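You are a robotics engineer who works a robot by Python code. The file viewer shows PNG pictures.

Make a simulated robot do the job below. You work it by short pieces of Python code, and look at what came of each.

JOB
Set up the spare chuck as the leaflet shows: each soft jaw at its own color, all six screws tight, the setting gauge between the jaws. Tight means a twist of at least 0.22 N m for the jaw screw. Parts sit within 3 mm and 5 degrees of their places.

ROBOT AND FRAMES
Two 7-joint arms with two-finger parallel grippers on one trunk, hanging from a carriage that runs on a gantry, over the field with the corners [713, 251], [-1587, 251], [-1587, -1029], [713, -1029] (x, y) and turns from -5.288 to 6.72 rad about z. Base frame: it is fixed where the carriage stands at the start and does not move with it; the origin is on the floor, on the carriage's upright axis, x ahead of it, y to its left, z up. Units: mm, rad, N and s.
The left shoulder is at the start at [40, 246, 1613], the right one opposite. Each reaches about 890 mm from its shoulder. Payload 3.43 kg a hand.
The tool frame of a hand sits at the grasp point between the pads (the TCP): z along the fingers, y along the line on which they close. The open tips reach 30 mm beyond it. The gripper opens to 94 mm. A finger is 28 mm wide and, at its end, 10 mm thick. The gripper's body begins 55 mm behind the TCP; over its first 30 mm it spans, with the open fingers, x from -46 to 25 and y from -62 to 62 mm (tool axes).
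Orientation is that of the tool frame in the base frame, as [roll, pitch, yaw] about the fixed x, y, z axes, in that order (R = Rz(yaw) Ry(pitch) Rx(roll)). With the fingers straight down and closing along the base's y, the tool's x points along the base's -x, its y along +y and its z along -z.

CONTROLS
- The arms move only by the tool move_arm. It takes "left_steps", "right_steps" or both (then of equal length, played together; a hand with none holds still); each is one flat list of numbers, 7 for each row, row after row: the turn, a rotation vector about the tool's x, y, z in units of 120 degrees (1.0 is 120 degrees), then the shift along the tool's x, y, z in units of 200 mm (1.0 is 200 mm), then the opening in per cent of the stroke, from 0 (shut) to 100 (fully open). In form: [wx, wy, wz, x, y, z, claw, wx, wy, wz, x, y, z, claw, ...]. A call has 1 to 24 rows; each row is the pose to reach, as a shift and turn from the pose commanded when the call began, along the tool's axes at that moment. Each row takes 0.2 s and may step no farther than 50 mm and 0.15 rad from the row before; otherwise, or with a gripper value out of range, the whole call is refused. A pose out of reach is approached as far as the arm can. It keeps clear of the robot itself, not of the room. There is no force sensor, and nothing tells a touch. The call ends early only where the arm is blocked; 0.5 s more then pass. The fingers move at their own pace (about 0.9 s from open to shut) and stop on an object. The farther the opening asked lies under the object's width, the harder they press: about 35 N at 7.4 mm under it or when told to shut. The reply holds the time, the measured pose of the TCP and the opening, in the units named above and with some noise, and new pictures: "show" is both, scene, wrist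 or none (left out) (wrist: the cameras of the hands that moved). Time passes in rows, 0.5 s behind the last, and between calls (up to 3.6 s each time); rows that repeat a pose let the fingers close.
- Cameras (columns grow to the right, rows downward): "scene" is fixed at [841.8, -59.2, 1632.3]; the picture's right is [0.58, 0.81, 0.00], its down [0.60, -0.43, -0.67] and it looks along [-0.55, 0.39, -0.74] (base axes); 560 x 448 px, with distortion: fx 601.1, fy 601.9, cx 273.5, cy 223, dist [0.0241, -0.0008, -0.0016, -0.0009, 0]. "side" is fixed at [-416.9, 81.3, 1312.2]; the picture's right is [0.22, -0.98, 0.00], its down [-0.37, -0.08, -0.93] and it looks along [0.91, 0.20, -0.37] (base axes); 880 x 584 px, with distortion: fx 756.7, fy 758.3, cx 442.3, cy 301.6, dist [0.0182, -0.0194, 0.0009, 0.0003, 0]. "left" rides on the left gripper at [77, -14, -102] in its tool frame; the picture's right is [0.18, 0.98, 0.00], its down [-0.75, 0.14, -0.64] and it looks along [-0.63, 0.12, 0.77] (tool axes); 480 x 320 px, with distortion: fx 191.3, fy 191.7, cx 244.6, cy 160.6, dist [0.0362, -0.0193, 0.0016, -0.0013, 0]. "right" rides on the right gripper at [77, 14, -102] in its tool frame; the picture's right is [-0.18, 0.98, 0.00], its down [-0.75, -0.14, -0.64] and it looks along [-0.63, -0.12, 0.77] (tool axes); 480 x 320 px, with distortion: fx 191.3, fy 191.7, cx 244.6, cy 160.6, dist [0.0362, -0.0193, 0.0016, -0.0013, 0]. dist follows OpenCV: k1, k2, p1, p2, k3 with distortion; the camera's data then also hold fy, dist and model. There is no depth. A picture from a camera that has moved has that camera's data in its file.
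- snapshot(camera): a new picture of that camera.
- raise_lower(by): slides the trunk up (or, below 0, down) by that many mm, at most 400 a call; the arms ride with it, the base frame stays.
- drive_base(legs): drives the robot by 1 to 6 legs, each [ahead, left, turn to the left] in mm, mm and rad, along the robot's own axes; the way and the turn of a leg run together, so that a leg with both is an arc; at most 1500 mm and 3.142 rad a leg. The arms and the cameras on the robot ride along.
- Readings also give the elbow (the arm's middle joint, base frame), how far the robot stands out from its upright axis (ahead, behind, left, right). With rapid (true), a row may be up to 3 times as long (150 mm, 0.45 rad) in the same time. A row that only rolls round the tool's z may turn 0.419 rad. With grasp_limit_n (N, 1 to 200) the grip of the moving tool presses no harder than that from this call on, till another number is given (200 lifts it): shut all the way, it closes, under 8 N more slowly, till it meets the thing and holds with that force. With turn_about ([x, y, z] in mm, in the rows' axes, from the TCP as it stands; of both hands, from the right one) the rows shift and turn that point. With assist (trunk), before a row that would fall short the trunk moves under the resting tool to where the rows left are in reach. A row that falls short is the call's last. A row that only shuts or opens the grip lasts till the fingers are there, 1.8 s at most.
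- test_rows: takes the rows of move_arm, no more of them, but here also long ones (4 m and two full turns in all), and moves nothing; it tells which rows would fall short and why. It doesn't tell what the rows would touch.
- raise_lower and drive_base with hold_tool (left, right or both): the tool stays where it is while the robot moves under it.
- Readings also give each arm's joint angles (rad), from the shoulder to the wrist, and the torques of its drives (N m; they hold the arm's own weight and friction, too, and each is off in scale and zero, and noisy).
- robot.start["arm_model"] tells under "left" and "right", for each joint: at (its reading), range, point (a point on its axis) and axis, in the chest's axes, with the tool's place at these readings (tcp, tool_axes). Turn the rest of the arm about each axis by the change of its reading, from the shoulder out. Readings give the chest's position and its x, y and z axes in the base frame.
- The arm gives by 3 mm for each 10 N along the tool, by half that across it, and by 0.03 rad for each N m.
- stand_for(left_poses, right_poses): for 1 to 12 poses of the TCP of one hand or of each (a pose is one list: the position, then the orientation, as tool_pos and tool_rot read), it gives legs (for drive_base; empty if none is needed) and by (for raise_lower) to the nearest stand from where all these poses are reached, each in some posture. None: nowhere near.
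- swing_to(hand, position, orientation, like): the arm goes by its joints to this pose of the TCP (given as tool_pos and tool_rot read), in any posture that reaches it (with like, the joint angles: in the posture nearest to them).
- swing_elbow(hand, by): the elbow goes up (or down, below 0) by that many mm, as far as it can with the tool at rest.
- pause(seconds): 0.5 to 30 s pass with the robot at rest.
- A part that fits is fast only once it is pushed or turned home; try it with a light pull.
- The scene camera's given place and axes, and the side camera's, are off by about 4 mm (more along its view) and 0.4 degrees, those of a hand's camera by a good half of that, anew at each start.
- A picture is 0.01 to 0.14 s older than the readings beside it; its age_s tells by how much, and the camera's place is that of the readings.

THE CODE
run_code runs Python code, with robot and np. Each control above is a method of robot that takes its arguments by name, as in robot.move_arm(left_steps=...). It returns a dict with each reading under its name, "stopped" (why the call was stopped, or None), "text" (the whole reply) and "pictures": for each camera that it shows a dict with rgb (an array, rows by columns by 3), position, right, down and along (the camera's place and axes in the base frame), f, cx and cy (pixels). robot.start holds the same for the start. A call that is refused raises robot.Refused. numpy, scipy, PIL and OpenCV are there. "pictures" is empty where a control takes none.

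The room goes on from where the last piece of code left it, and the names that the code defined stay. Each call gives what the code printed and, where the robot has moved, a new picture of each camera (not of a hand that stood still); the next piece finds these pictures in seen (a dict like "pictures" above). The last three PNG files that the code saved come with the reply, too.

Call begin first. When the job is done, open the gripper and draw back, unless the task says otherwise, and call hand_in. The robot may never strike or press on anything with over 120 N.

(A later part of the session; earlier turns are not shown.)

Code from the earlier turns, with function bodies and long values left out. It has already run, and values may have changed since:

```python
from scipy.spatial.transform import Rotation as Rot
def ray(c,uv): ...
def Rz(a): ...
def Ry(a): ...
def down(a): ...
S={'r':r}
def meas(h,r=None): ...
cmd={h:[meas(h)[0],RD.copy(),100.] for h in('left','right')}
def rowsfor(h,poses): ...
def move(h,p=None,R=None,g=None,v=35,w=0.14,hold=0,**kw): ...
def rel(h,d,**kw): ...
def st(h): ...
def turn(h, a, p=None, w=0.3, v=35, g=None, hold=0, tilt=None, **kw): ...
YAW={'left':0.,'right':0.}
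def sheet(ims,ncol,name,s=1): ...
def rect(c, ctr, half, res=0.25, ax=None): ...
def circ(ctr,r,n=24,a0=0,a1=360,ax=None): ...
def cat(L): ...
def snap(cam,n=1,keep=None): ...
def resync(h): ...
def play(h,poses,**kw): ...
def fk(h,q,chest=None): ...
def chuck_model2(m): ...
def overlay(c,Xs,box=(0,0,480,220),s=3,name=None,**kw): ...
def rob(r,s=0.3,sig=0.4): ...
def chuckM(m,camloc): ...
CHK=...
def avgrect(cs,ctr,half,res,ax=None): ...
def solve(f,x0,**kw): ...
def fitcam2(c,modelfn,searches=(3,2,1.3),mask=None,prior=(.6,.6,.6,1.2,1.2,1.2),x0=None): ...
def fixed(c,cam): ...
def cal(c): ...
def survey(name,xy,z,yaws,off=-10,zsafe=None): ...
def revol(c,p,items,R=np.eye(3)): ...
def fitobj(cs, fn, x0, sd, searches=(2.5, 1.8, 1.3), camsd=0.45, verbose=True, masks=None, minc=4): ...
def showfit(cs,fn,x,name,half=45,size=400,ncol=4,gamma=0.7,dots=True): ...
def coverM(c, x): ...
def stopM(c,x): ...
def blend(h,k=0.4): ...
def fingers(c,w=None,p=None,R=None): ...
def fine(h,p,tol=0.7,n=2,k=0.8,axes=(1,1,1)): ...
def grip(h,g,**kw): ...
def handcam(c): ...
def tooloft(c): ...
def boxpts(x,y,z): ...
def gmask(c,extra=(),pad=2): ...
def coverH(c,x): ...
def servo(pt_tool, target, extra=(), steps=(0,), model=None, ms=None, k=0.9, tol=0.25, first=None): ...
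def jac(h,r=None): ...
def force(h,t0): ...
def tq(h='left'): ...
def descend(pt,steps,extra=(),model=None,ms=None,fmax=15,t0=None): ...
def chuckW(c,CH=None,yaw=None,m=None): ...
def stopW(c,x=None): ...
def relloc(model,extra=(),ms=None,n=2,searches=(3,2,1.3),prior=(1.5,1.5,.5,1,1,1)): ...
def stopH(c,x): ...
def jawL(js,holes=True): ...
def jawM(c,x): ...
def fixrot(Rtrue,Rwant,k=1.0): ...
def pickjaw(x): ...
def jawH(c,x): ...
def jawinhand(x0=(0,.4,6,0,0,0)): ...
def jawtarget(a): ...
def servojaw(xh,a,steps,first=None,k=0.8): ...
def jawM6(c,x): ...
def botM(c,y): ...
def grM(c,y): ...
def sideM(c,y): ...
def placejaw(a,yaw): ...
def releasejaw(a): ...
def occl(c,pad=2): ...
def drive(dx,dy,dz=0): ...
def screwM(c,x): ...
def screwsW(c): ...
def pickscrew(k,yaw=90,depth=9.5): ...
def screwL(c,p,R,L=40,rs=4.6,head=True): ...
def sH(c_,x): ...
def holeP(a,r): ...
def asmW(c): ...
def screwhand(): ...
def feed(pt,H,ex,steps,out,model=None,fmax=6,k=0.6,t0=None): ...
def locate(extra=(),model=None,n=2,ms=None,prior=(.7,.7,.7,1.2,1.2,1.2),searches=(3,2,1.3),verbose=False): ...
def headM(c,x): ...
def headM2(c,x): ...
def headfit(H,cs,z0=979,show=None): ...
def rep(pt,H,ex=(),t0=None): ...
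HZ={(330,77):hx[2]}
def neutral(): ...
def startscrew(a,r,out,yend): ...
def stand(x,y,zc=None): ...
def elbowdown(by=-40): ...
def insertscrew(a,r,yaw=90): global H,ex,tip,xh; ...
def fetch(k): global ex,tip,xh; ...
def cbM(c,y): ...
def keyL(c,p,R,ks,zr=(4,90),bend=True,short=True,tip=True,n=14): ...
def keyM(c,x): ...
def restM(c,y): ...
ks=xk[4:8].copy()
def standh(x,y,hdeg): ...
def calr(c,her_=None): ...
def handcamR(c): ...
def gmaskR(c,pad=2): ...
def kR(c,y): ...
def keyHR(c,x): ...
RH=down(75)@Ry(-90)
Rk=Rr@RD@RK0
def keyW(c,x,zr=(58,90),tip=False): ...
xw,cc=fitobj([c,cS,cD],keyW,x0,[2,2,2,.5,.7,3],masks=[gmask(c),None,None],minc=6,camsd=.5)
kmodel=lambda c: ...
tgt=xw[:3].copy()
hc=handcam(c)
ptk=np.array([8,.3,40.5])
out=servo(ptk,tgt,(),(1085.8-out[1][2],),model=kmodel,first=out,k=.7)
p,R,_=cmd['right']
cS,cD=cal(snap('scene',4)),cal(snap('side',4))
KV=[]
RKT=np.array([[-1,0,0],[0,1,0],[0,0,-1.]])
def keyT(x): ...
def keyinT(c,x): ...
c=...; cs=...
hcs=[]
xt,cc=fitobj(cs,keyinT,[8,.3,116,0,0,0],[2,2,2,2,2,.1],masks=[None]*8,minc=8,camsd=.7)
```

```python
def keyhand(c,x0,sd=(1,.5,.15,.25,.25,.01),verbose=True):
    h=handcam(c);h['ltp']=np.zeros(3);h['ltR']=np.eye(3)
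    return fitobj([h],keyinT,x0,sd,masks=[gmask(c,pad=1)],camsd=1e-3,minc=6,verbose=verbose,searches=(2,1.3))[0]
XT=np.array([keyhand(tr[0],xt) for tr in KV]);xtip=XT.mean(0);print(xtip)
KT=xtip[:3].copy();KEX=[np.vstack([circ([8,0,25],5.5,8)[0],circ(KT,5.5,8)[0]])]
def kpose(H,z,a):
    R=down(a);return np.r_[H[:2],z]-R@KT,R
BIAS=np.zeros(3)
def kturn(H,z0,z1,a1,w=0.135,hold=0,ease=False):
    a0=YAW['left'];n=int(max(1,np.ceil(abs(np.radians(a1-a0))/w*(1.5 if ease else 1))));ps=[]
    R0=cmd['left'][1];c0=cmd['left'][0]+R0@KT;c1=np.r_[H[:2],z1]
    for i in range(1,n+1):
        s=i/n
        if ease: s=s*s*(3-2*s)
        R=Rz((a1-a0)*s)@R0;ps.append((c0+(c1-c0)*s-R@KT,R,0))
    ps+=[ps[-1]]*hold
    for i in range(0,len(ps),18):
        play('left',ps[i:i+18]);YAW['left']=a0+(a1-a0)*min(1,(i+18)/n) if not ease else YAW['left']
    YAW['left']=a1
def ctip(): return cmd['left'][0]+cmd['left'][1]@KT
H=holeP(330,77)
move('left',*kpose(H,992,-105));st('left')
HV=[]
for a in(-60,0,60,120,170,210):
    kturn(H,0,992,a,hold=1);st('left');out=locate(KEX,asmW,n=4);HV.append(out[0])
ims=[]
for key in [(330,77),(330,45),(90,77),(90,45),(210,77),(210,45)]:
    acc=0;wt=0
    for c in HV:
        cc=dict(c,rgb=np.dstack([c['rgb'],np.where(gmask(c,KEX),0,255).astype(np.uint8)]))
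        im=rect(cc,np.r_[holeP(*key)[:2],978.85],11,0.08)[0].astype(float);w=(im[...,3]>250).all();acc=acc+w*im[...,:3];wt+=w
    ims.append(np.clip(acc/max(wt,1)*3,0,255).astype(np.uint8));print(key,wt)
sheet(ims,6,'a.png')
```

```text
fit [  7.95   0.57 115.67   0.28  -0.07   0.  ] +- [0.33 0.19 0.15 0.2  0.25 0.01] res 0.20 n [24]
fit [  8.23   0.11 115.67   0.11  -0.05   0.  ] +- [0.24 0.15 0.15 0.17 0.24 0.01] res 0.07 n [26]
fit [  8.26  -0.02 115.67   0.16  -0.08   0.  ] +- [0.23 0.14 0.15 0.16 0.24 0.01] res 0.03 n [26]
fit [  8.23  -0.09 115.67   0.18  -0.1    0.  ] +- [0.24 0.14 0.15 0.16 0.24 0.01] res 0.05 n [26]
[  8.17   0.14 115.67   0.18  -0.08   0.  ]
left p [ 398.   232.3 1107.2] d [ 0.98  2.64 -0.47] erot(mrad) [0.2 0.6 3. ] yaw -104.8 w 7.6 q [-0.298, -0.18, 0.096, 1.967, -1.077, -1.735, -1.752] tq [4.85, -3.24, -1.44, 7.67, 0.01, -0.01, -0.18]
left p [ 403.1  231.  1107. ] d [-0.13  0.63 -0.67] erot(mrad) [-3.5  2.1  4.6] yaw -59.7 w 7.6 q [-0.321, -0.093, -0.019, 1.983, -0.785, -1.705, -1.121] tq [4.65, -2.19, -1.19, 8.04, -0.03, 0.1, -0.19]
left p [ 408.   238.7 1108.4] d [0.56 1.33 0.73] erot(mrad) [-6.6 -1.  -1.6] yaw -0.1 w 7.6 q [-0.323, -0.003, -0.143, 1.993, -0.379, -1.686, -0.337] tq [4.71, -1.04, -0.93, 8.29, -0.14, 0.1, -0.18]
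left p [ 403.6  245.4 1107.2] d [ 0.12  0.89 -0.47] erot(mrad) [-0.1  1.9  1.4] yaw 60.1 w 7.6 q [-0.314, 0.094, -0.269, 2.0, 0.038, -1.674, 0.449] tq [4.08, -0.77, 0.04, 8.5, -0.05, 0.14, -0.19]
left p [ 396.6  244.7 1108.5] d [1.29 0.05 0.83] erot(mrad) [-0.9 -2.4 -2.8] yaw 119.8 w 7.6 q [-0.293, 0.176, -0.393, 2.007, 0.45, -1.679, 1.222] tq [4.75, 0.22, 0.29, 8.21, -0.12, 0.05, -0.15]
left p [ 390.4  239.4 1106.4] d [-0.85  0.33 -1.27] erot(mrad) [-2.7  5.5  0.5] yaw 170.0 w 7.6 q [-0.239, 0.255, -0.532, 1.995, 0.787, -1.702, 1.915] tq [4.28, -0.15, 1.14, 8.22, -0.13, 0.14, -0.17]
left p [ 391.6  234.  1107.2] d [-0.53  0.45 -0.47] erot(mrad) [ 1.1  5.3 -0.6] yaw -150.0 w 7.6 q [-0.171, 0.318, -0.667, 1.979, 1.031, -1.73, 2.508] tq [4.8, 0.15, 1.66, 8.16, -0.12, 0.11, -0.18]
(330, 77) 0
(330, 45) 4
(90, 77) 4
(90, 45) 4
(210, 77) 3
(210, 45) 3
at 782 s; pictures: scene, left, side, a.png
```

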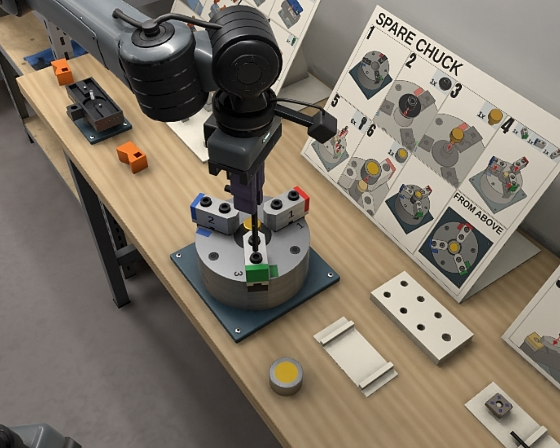

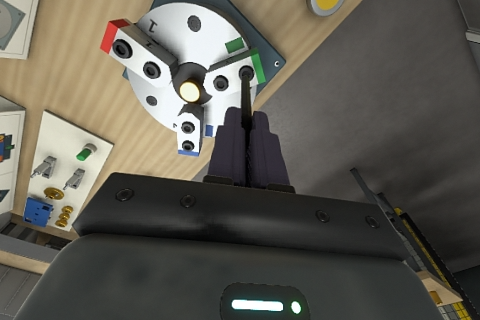

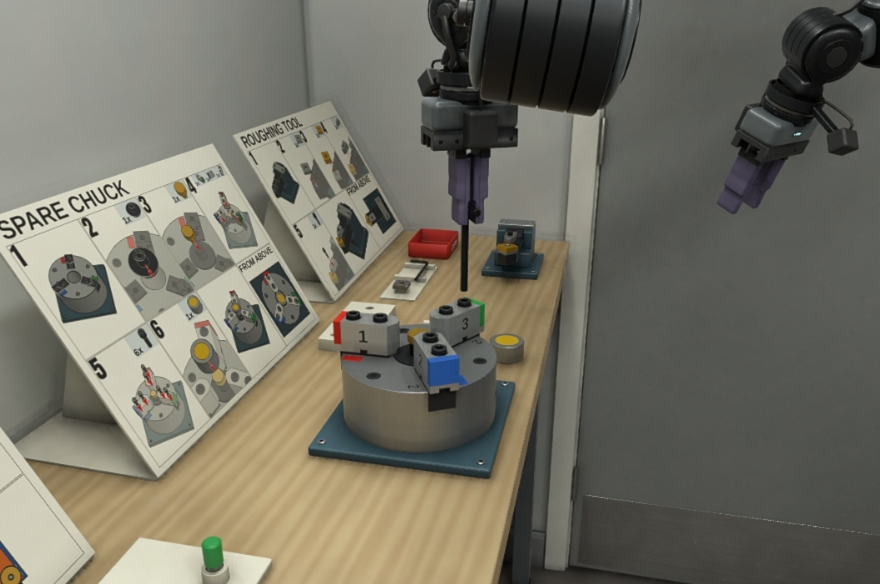

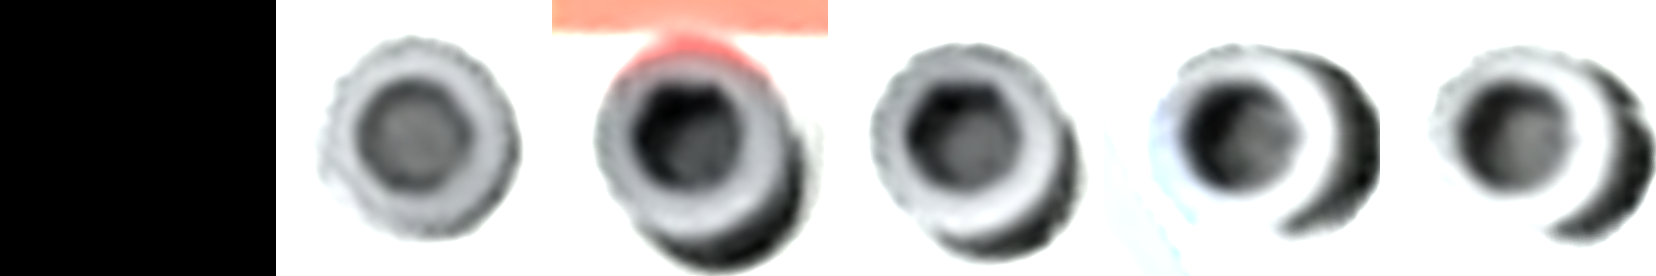

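```python
KT=np.array([8.0,0,115.67])
def holeP(a,r): return np.r_[(CHK[0]+Rz(a)@[r,0,0])[:2],973.27]
H=holeP(330,77);print(H)
out=servo(KT,H,KEX,(-5,-3,-2.5),model=asmW,k=.6)
def tipfix(out,H,hz,name='a.png'):
    cS,cD=cal(snap('scene',4)),cal(snap('side',4));p,R=out[1],out[2]
    fn=lambda c,x:keyL(c,x[:3],R@keyT(xtip)[1],ks,zr=(5,35),bend=False,short=False,tip=True,n=8)
    x,cc=fitobj([cS,cD],fn,p+R@KT,[2,2,1],camsd=.02,masks=[None,None],minc=8,searches=(1.5,1.2))
    print('fixed-cam tip off',x[:2]-H[:2],'wrist',(p+R@KT)[:2]-H[:2])
    showfit([out[0]]+cc,lambda c,x_:cat([keyL(c,x,R@keyT(xtip)[1],ks,zr=(2,15),bend=False,short=False,n=4),headM(c,np.r_[H[:2],hz])]),None,name,22,560,3,gamma=.55)
tipfix(out,H,978.85)
```

```text
[399.49 237.49 973.27]
point [400.38 237.63 987.19] off [0.89 0.15] true-cmd [1.06 0.27 0.23] tilt [ 0.43  5.48 -2.4 ]
point [399.23 238.11 985.02] off [-0.26  0.62] true-cmd [0.44 0.87 1.05] tilt [ 0.24  5.49 -4.5 ]
point [400.06 238.06 982.17] off [0.57 0.58] true-cmd [1.15 1.32 0.71] tilt [-0.93  5.75 -2.59]
fit [399.56 237.59 982.75] +- [0.25 0.13 0.35] res 0.16 n [17, 19]
fixed-cam tip off [0.07 0.1 ] wrist [0.57 0.58]
at 784 s; pictures: scene, left, side, a.png
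```

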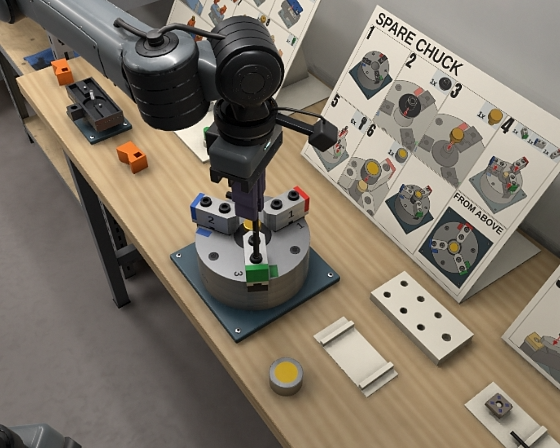

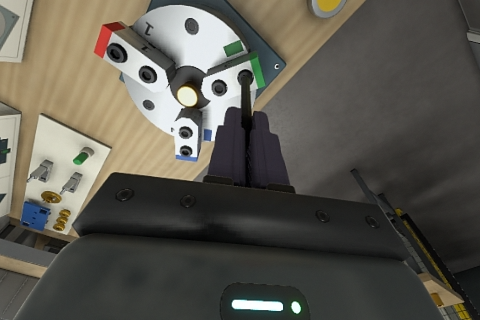

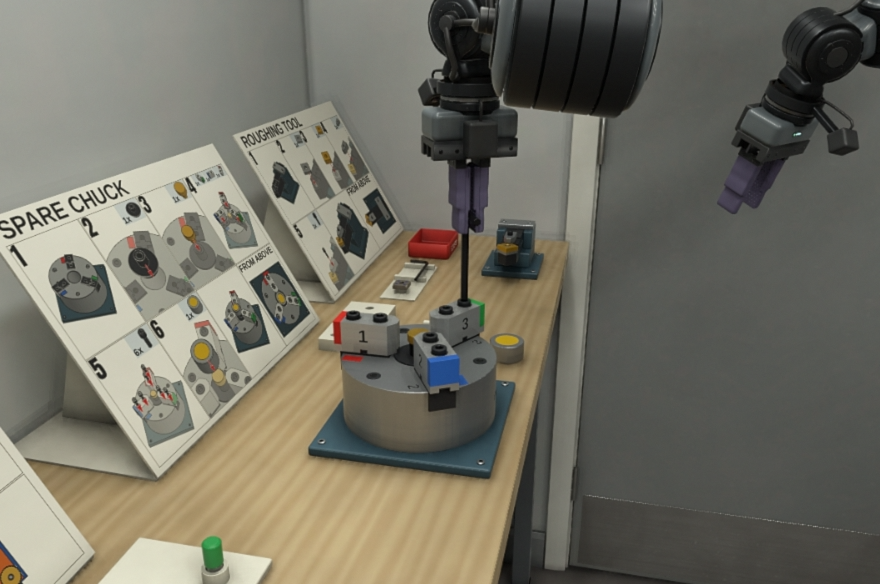

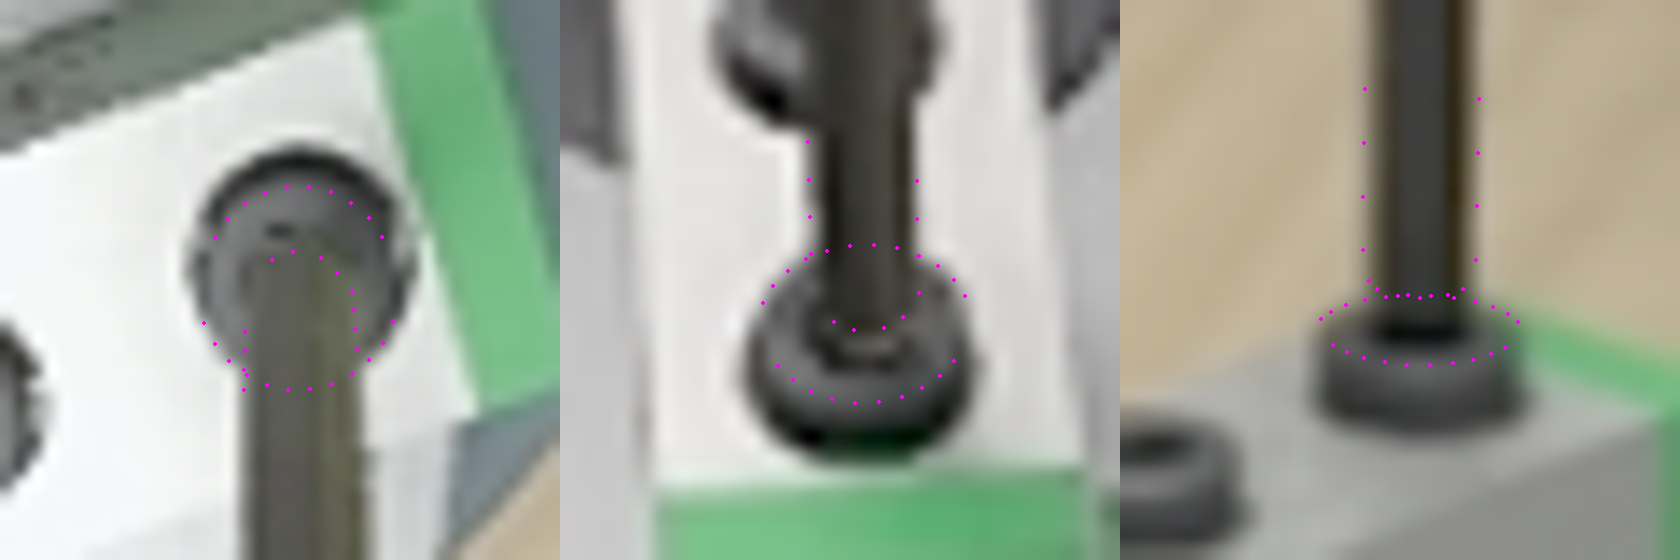

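```python
KT=np.array([7.5,-.1,115.67])
t0=tq()
out=feed(KT,H,KEX,[-1.5]*8,out,fmax=7,k=.4)
```

```text
pt z 981.14 off [0.19 0.37] tcp z 1096.83 true-cmd [1.15 1.3  1.16] F [-0.71  0.52  1.45] t7 -0.15
pt z 979.41 off [-0.4  -0.17] tcp z 1095.11 true-cmd [0.67 0.82 0.94] F [-0.43  0.96  1.95] t7 -0.18
pt z 977.97 off [-0.55 -0.17] tcp z 1093.66 true-cmd [0.32 0.82 0.99] F [0.08 1.16 0.47] t7 -0.18
pt z 975.89 off [-0.6  -0.21] tcp z 1091.58 true-cmd [0.08 0.65 0.41] F [-0.41  0.97  1.47] t7 -0.09
pt z 974.94 off [-0.59 -0.15] tcp z 1090.63 true-cmd [-0.21  0.7   0.96] F [-0.4   0.72  0.86] t7 -0.19
pt z 973.89 off [-0.48 -0.16] tcp z 1089.59 true-cmd [-0.26  0.6   1.42] F [-1.56 -0.12  5.08] t7 -0.12
pt z 974.08 off [0.08 0.47] tcp z 1089.79 true-cmd [0.12 1.45 3.12] F [-3.21 -0.74  8.29] t7 -0.12
at 787 s; pictures: scene, left, side
```

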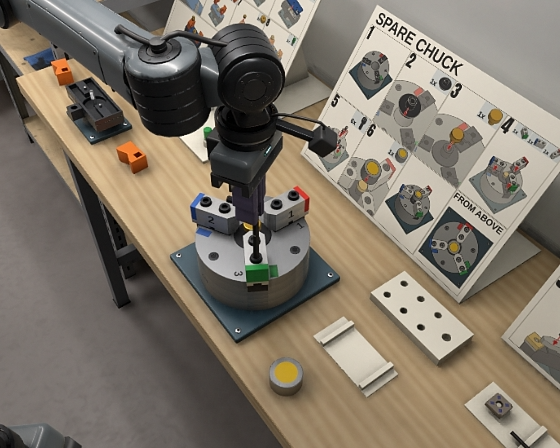

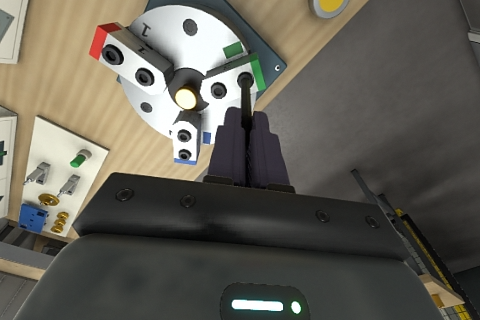

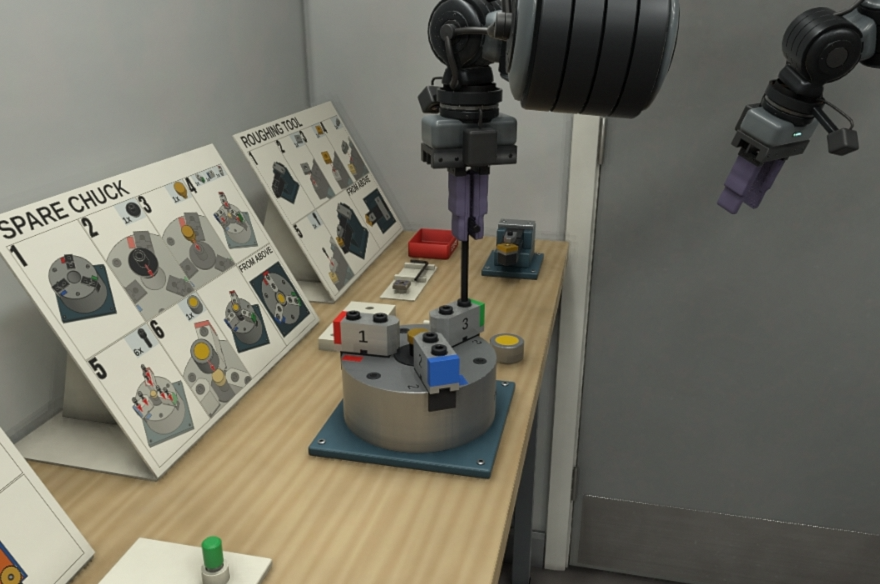

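```python
def krows(a1,dxyz=(0,0,0),w=0.135,hold=0):
    a0=YAW['left'];n=int(max(1,np.ceil(abs(np.radians(a1-a0))/w)));ps=[]
    R0=cmd['left'][1];c0=ctip()
    for i in range(1,n+1):
        s=i/n;R=Rz((a1-a0)*s)@R0;ps.append((c0+np.array(dxyz)*s-R@KT,R,0))
    return ps+[ps[-1]]*hold
def reach(ps): return 'every row is in reach' in robot.test_rows(left_steps=rowsfor('left',ps))['text']
def kgo(a1,dxyz=(0,0,0),hold=0,w=0.135):
    # at most about 140 degrees; False where the rows would fall short
    ps=krows(a1,dxyz,w,hold)
    if not reach(ps): return False
    play('left',ps);YAW['left']=a1;return True
def krep(H,pr=True):
    out=locate(KEX,asmW);c2,p,R=out;q=p+R@KT;qq=S['r']['left_joint angles']
    lag=np.degrees(Rot.from_matrix(R@cmd['left'][1].T).as_rotvec()[2])
    if pr: print('yaw %4.0f lag %5.2f z %.2f off'%(YAW['left'],lag,q[2]),q[:2]-H[:2],'tip true-cmd',q-ctip(),'t7 %.2f'%tq()[6],'w',S['r']['left_gripper_width'],'q2,5,6,7',qq[1],qq[4],qq[5],qq[6])
    return out,q,lag
rel('left',[0,0,1.2],hold=1);krep(H)
TURNED={k:0. for k in HZ}
for i in range(13):
    if not kgo(YAW['left']-30,(0,0,-1.5/12)): print('out of reach next');break
    TURNED[(330,77)]+=30;out,q,lag=krep(H)
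    if abs(tq()[6]+.17)>.15: break
```

```text
yaw  210 lag -0.17 z 974.17 off [0.14 0.52] tip true-cmd [-0.39  1.27  1.97] t7 -0.17 w 7.6 q2,5,6,7 0.246 1.033 -1.667 2.431
yaw  180 lag -0.13 z 973.95 off [0.59 0.05] tip true-cmd [0.07 0.8  1.87] t7 -0.18 w 7.6 q2,5,6,7 0.215 0.827 -1.646 2.028
yaw  150 lag  0.02 z 973.30 off [0.99 0.41] tip true-cmd [0.47 1.16 1.35] t7 -0.14 w 7.6 q2,5,6,7 0.171 0.613 -1.634 1.621
yaw  120 lag  0.03 z 973.06 off [ 0.55 -0.42] tip true-cmd [0.03 0.33 1.23] t7 -0.17 w 7.6 q2,5,6,7 0.14 0.398 -1.625 1.237
yaw   90 lag -0.05 z 973.01 off [ 0.47 -0.65] tip true-cmd [-0.05  0.1   1.31] t7 -0.15 w 7.6 q2,5,6,7 0.112 0.183 -1.623 0.864
yaw   60 lag -0.12 z 973.08 off [ 0.1  -0.77] tip true-cmd [-0.42 -0.02  1.5 ] t7 -0.17 w 7.6 q2,5,6,7 0.08 -0.035 -1.623 0.489
  locate: true-meas [-0.52 -0.17 -0.42] [-0.75 -0.76 -0.04] n 158 res 0.21
yaw   30 lag  0.05 z 972.33 off [-0.05 -0.65] tip true-cmd [-0.57  0.1   0.88] t7 -0.19 w 7.6 q2,5,6,7 0.059 -0.246 -1.623 0.136
yaw    0 lag  0.02 z 972.50 off [-0.   -0.26] tip true-cmd [-0.53  0.49  1.18] t7 -0.18 w 7.6 q2,5,6,7 0.003 -0.548 -1.637 -0.183
yaw  -30 lag -0.02 z 972.43 off [-0.34 -0.53] tip true-cmd [-0.87  0.22  1.23] t7 -0.18 w 7.6 q2,5,6,7 -0.024 -0.763 -1.642 -0.55
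yaw  -60 lag  0.03 z 972.08 off [-0.46 -0.53] tip true-cmd [-0.98  0.22  1.01] t7 -0.19 w 7.6 q2,5,6,7 -0.068 -0.974 -1.658 -0.932
yaw  -90 lag  0.05 z 972.26 off [-0.78 -0.27] tip true-cmd [-1.3   0.48  1.31] t7 -0.21 w 7.6 q2,5,6,7 -0.119 -1.182 -1.677 -1.33
yaw -120 lag  0.07 z 971.88 off [-0.32 -0.45] tip true-cmd [-0.84  0.3   1.06] t7 -0.17 w 7.6 q2,5,6,7 -0.115 -1.152 -1.672 -1.885
yaw -150 lag -0.14 z 972.01 off [-0.44 -0.15] tip true-cmd [-0.96  0.6   1.31] t7 -0.18 w 7.6 q2,5,6,7 -0.122 -1.183 -1.677 -2.402
yaw -180 lag -0.23 z 971.90 off [-0.54 -0.45] tip true-cmd [-1.06  0.3   1.33] t7 -0.12 w 7.6 q2,5,6,7 -0.145 -1.255 -1.688 -2.896
at 803 s; pictures: scene, left, side
```

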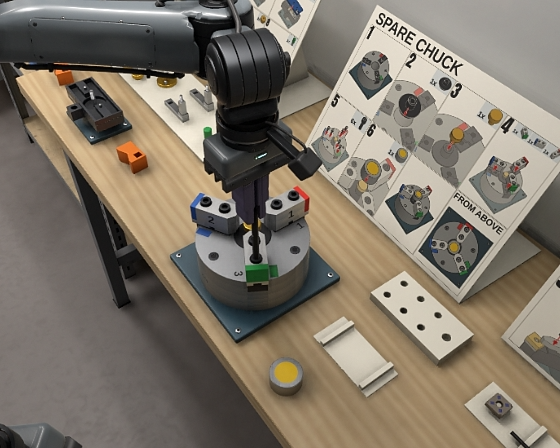

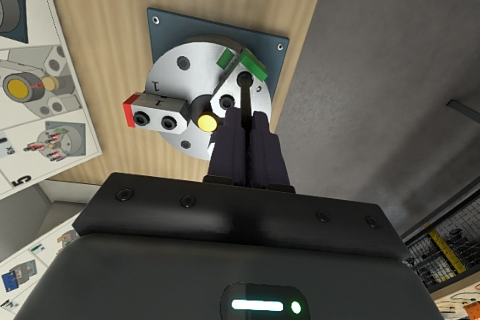

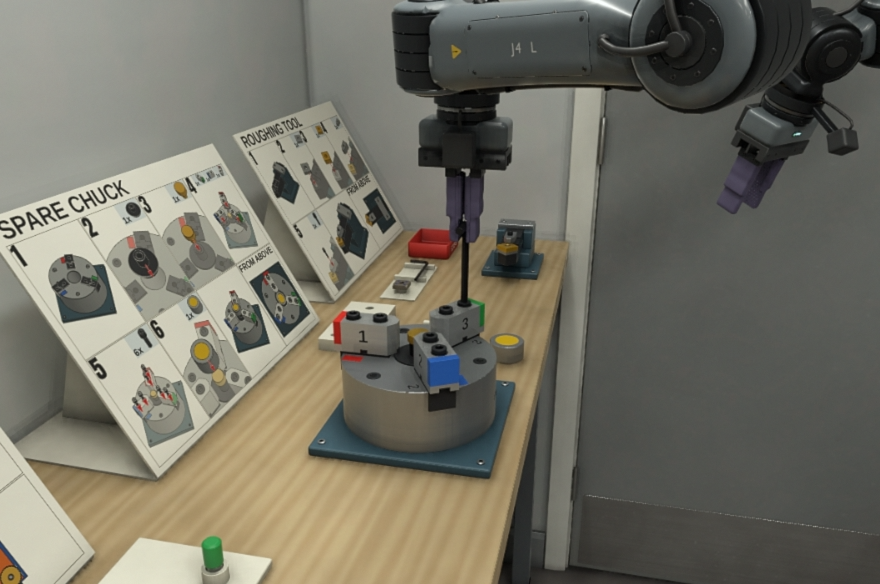

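```python
KT=np.array([7.45,.15,115.67]);HEX={k:0. for k in HZ};HEX[(330,77)]=YAW['left']%60
def kout(key,up=12):
    H=holeP(*key);HEX[key]=(YAW['left']+0.7)%60
    kgo(YAW['left']+1.5)
    rel('left',[0,0,up*.5],v=3);rel('left',[0,0,up*.5],v=4,hold=1)
    out,q,lag=krep(H,False)
    if abs((q-ctip())[2])>2.8: raise RuntimeError('key stuck %s'%(q-ctip()))
    return out
def headz(key,z0,show=None):
    H=holeP(*key);cS,cD=cal(snap('scene',4)),cal(snap('side',4))
    def fn(c,x):
        cl=c['position']-H;az=np.degrees(np.arctan2(cl[1],cl[0]))
        return cat([circ(np.r_[H[:2],x[0]-.5],8,5,az+180-85,az+180-42),circ(np.r_[H[:2],x[0]-.5],8,5,az+180+42,az+180+85)])
    x,cc=fitobj([cS,cD],fn,[z0],[1.0],camsd=.05,masks=[None,None],searches=(1.5,1.2),verbose=False)
    if show: showfit(cc,lambda c,x:headM(c,np.r_[H[:2],x[0]]),x,show,20,500,2,gamma=.55)
    return x[0]
def kback(a1):
    while abs(a1-YAW['left'])>0.01:
        a=YAW['left']+np.clip(a1-YAW['left'],-120,120)
        if not kgo(a,hold=int(a==a1)): return False
    return True
def kin(key,hz):
    H=holeP(*key);out=locate(KEX,asmW)
    for z in(hz+5,hz+2.5,hz+1.2,hz+1.0,hz+.9):
        q=out[1]+out[2]@KT;e=H[:2]-q[:2]
        if z<hz+1.1 and np.abs(e).max()<.4: break
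        rel('left',np.r_[.65*e,np.clip(z-q[2],-8,0.3) if z>hz+1.1 else -.25],v=4,hold=1);out=locate(KEX,asmW)
    q=out[1]+out[2]@KT;free=q-ctip();e0=q[:2]-H[:2];t0=tq();log=[]
    for i in range(8):
        rel('left',[0,0,-1.6],v=4,hold=1);out=locate(KEX,asmW);q=out[1]+out[2]@KT;F=force('left',t0);log.append(round(hz-q[2],1))
        if (q-ctip())[2]-free[2]>1.5 or F[2]>7: break
    give=(q-ctip())[2]-free[2]
    print('in: start off',e0,'depths',log,'give %.1f F %.1f'%(give,F[2]),'free',free)
    if give>1: rel('left',[0,0,give-.9],hold=1)
    return hz-q[2],q,free
key=(330,77);out=kout(key)
hz=headz(key,977.2,'a.png');print('head',hz,'expected',978.85-390/240)
print(kback(240+HEX[key]-0.7));st('left')
dep,q,free=kin(key,977.2)
```

```text
head 977.1043098192014 expected 977.225
True
left p [ 396.5  230.4 1097.6] d [ 0.39  0.29 -0.65] erot(mrad) [ 0.3  0.5 -1.2] yaw -120.1 w 7.6 q [-0.129, 0.307, -0.724, 1.925, 1.222, -1.721, 2.89] tq [5.12, 0.56, 1.44, 7.98, 0.02, 0.08, -0.18]
in: start off [-0.17 -0.15] depths [np.float64(-0.5), np.float64(-0.5)] give 2.4 F 5.8 free [-0.65 -0.05  0.16]
at 821 s; pictures: scene, left, side, a.png
```

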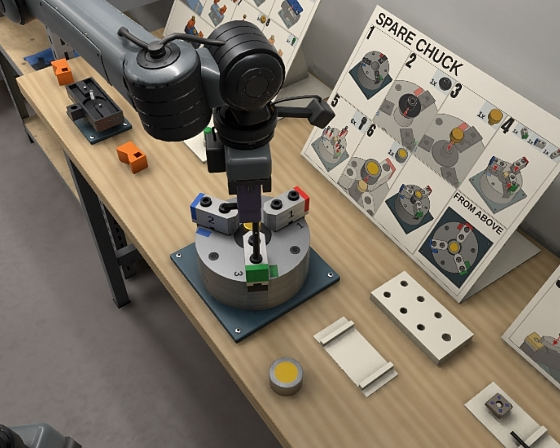

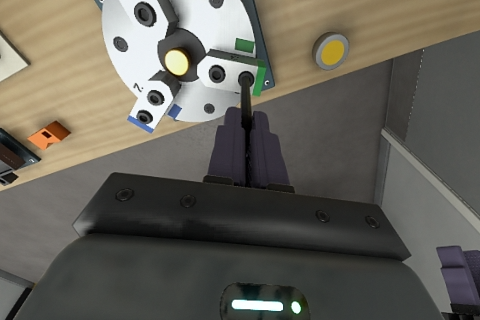

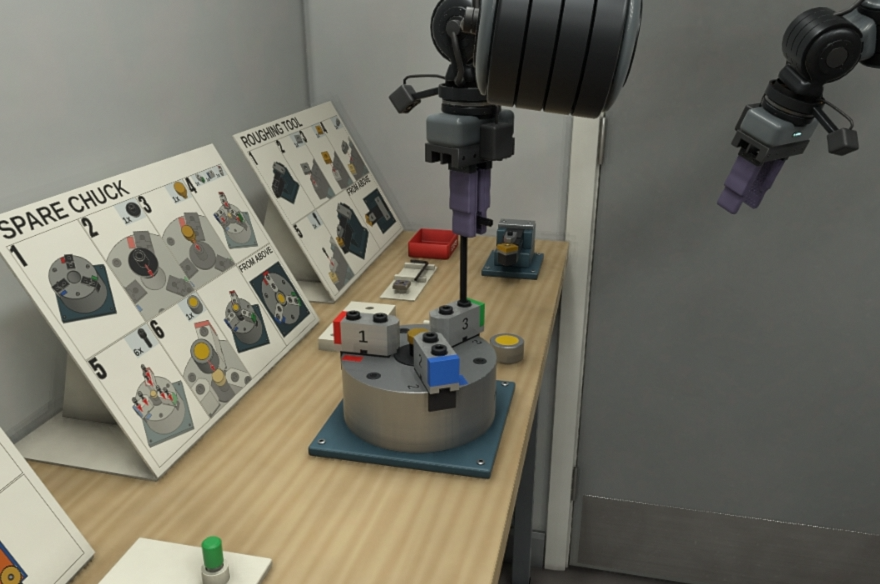

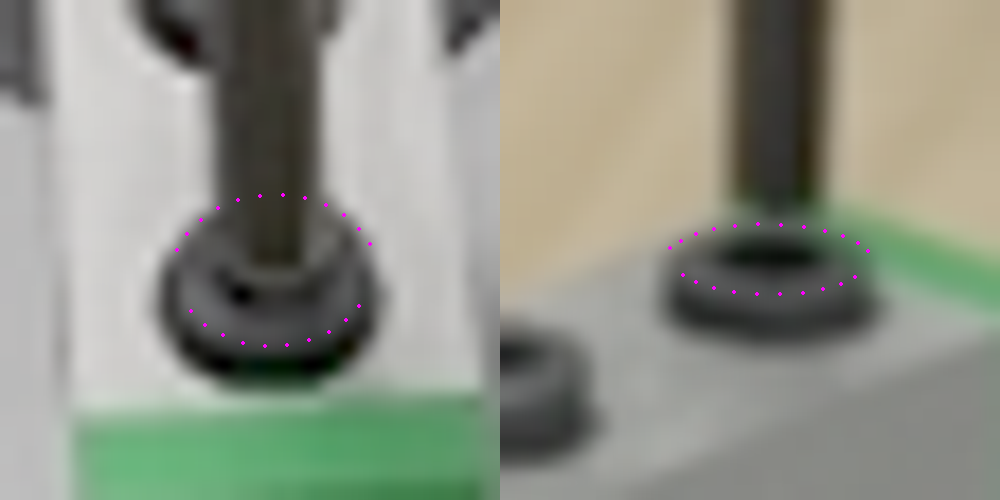

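```python
rel('left',[0,0,3],hold=1);out,q,lag=krep(H);tipfix(out,H,977.15)
move('left',cmd['left'][0]+[45,40,20],hold=1)
c=cal(snap('left',4));x=keyhand(c,xtip,sd=(2,.7,.15,.4,1,.01))
h=handcam(c);h['ltp']=np.zeros(3);h['ltR']=np.eye(3);overlay(h,keyinT(h,x)[0],(220,60,275,135),10,'b.png',gamma=.7)
```

```text
yaw  240 lag -0.02 z 979.87 off [-0.96  0.49] tip true-cmd [-1.44  0.59  0.28] t7 -0.12 w 7.6 q2,5,6,7 0.295 1.223 -1.71 2.869
fit [398.37 238.4  979.54] +- [0.3  0.12 0.86] res 0.12 n [17, 16]
fixed-cam tip off [-1.12  0.92] wrist [-0.96  0.49]
fit [  7.62   0.24 115.68   0.22   0.4    0.  ] +- [0.29 0.23 0.15 0.27 0.84 0.01] res 0.20 n [24]
at 823 s; pictures: scene, left, side, a.png, b.png
```

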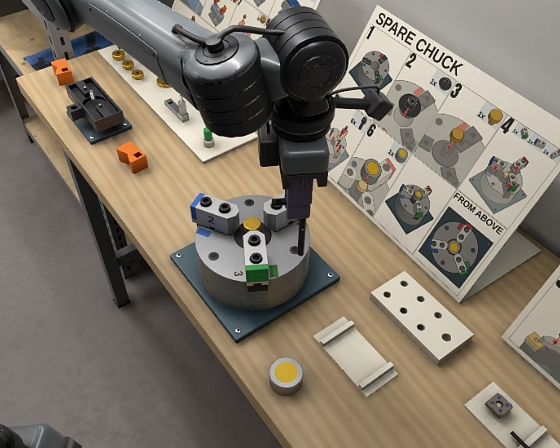

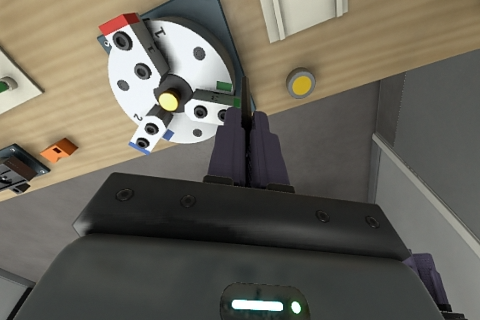

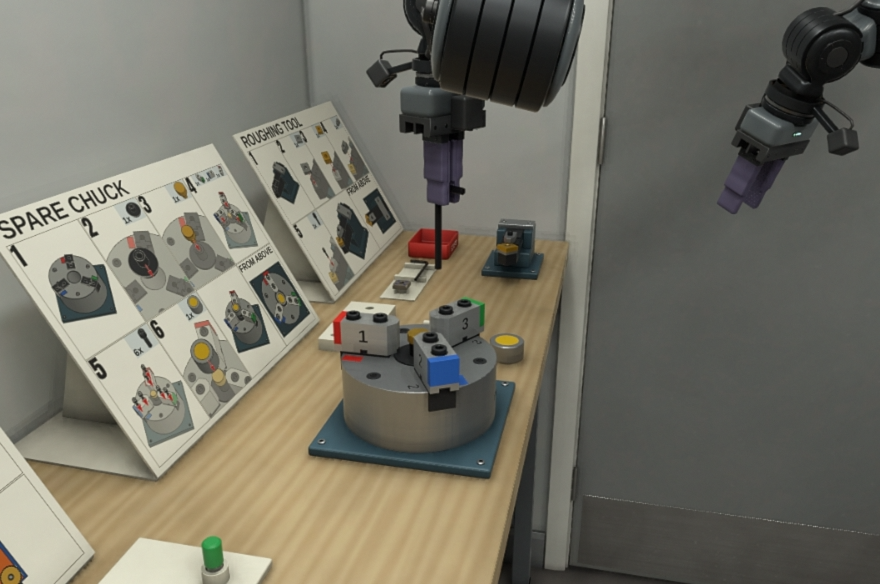

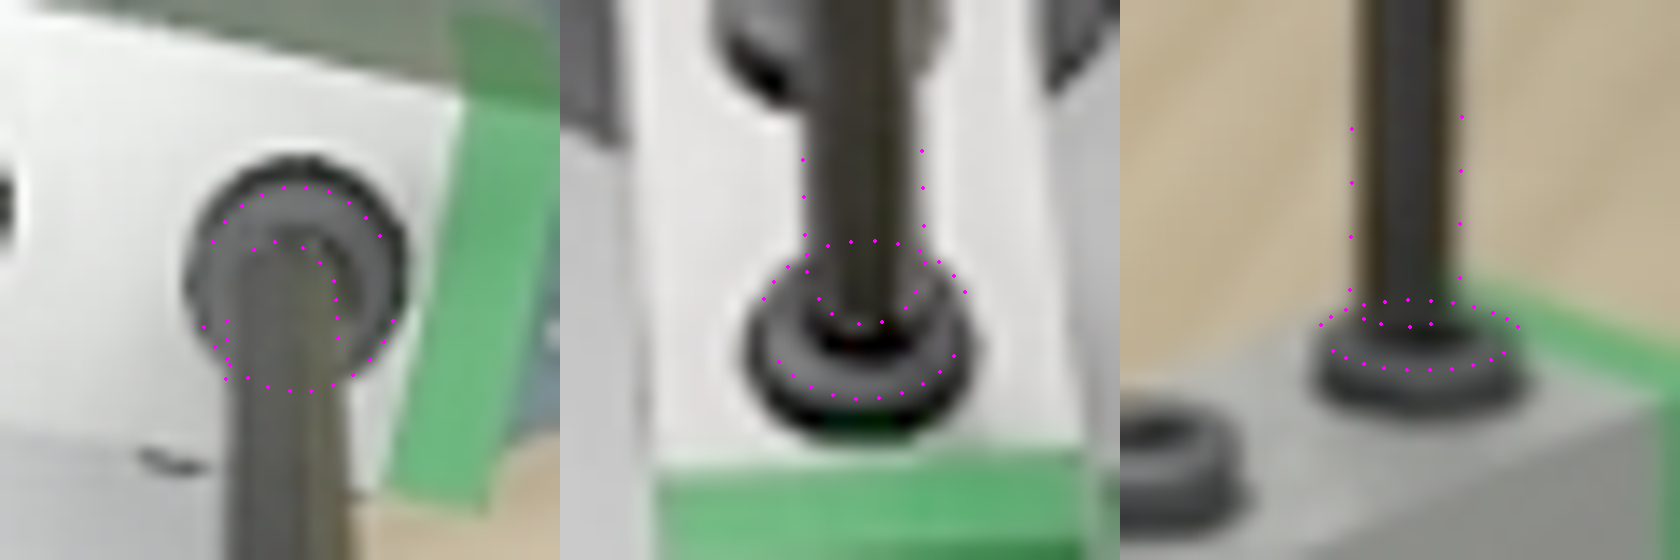

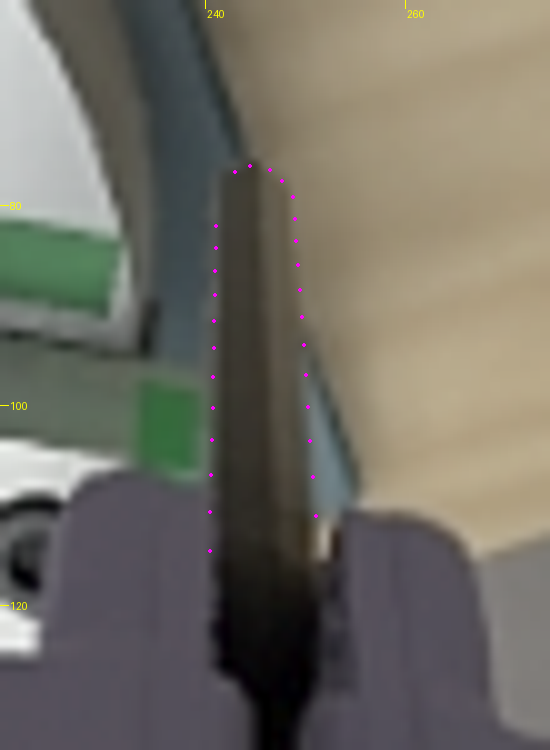

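```python
KT=np.array([7.55,-.05,115.67])
def kin(key,hz):
    H=holeP(*key);out=locate(KEX,asmW);tipw=lambda o:o[1]+o[2]@KT
    for z in(hz+5,hz+2.8,hz+1.5):
        q=tipw(out)
        if q[2]<z+.3 and z>hz+2: continue
        rel('left',np.r_[.65*(H[:2]-q[:2]),np.clip(z-q[2],-12,0)],v=4,hold=1);out=locate(KEX,asmW)
    q=tipw(out);free=q-ctip();t0=tq();log=[];tries=0
    for i in range(30):
        q=tipw(out);dep=hz-q[2];give=(q-ctip())[2]-free[2];e=H[:2]-q[:2]
        log.append('%.1f/%.1f'%(dep,give))
        if give>1.3 and dep>3.8: break
        if give>1.3:
            # standing on the rim: slide toward the centre, circle and rock a little
            tries+=1
            if tries>7: print(log);raise RuntimeError('key does not enter')
            cen=np.r_[H[:2]-free[:2]+.5*e,ctip()[2]+(give-1.3)];R0=cmd['left'][1];rad=min(.5+.25*tries,1.3);aw=min(2.*tries,9);ps=[]
            for j in range(1,13):
                t=j*np.pi/3;s=np.sin(np.pi*j/12);R=Rz(aw*np.sin(j*np.pi/6))@R0
                ps.append((cen+rad*s*np.array([np.cos(t),np.sin(t),0])-R@KT,R,0))
            play('left',ps)
        else: rel('left',np.r_[np.clip(.5*e,-.6,.6) if dep<1.2 else np.clip(.3*e,-.3,.3),-1.4],v=4,hold=1)
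        out=locate(KEX,asmW)
    else: print(log);raise RuntimeError('no bottom')
    print('in:',' '.join(log),'tries',tries,'free',free,'off',q[:2]-H[:2])
    # centre the aim on the screw, light pressure
    c=ctip();rel('left',np.r_[H[:2]-free[:2]-c[:2],give-.8],hold=1)
    return dep,q,free
move('left',*kpose(H,990,240),hold=1)
dep,q,free=kin(key,977.15)
```

```text
in: -0.6/0.0 0.2/0.6 2.4/-0.2 3.4/0.2 5.1/-0.1 5.2/1.1 5.4/2.4 tries 0 free [-1.31 -0.29  0.37] off [1.59 1.34]
at 830 s; pictures: scene, left, side
```

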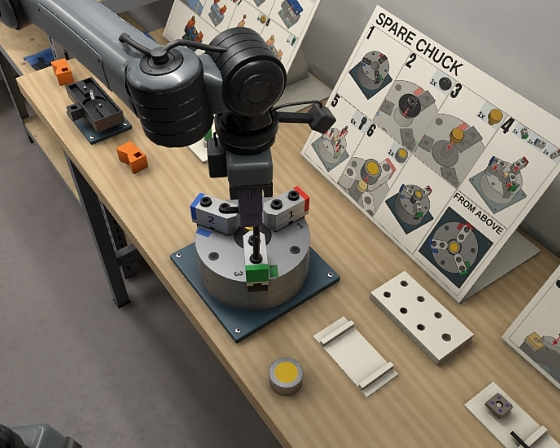

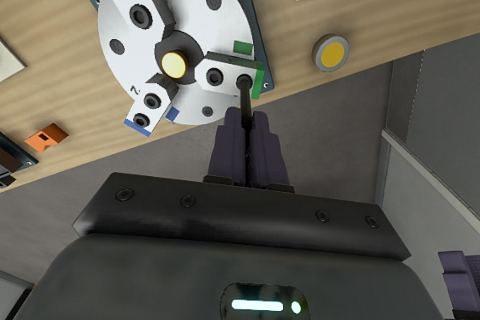

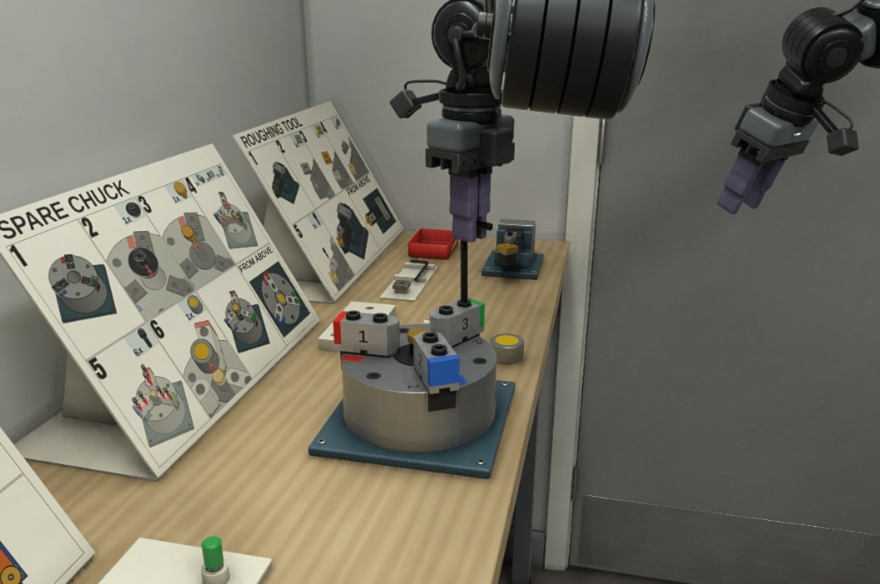

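```python
out,q,lag=krep(H);tipfix(out,H,977.15)
c=out[0];x=keyhand(c,xtip,sd=(2,.7,.15,.4,1,.01))
overlay(c,asmW(c)[0],(100,0,320,150),6,'b.png',gamma=.7)
```

```text
yaw  240 lag -0.04 z 971.93 off [1.34 1.55] tip true-cmd [0.04 1.26 1.31] t7 -0.20 w 7.6 q2,5,6,7 0.255 1.225 -1.677 2.827
fit [399.55 237.78 970.96] +- [0.28 0.12 0.27] res 0.15 n [20, 19]
fixed-cam tip off [0.06 0.29] wrist [1.34 1.55]
fit [  8.26  -0.68 115.67   0.22  -0.38   0.  ] +- [0.32 0.26 0.15 0.28 0.83 0.01] res 0.14 n [22]
at 830 s; pictures: a.png, b.png
```

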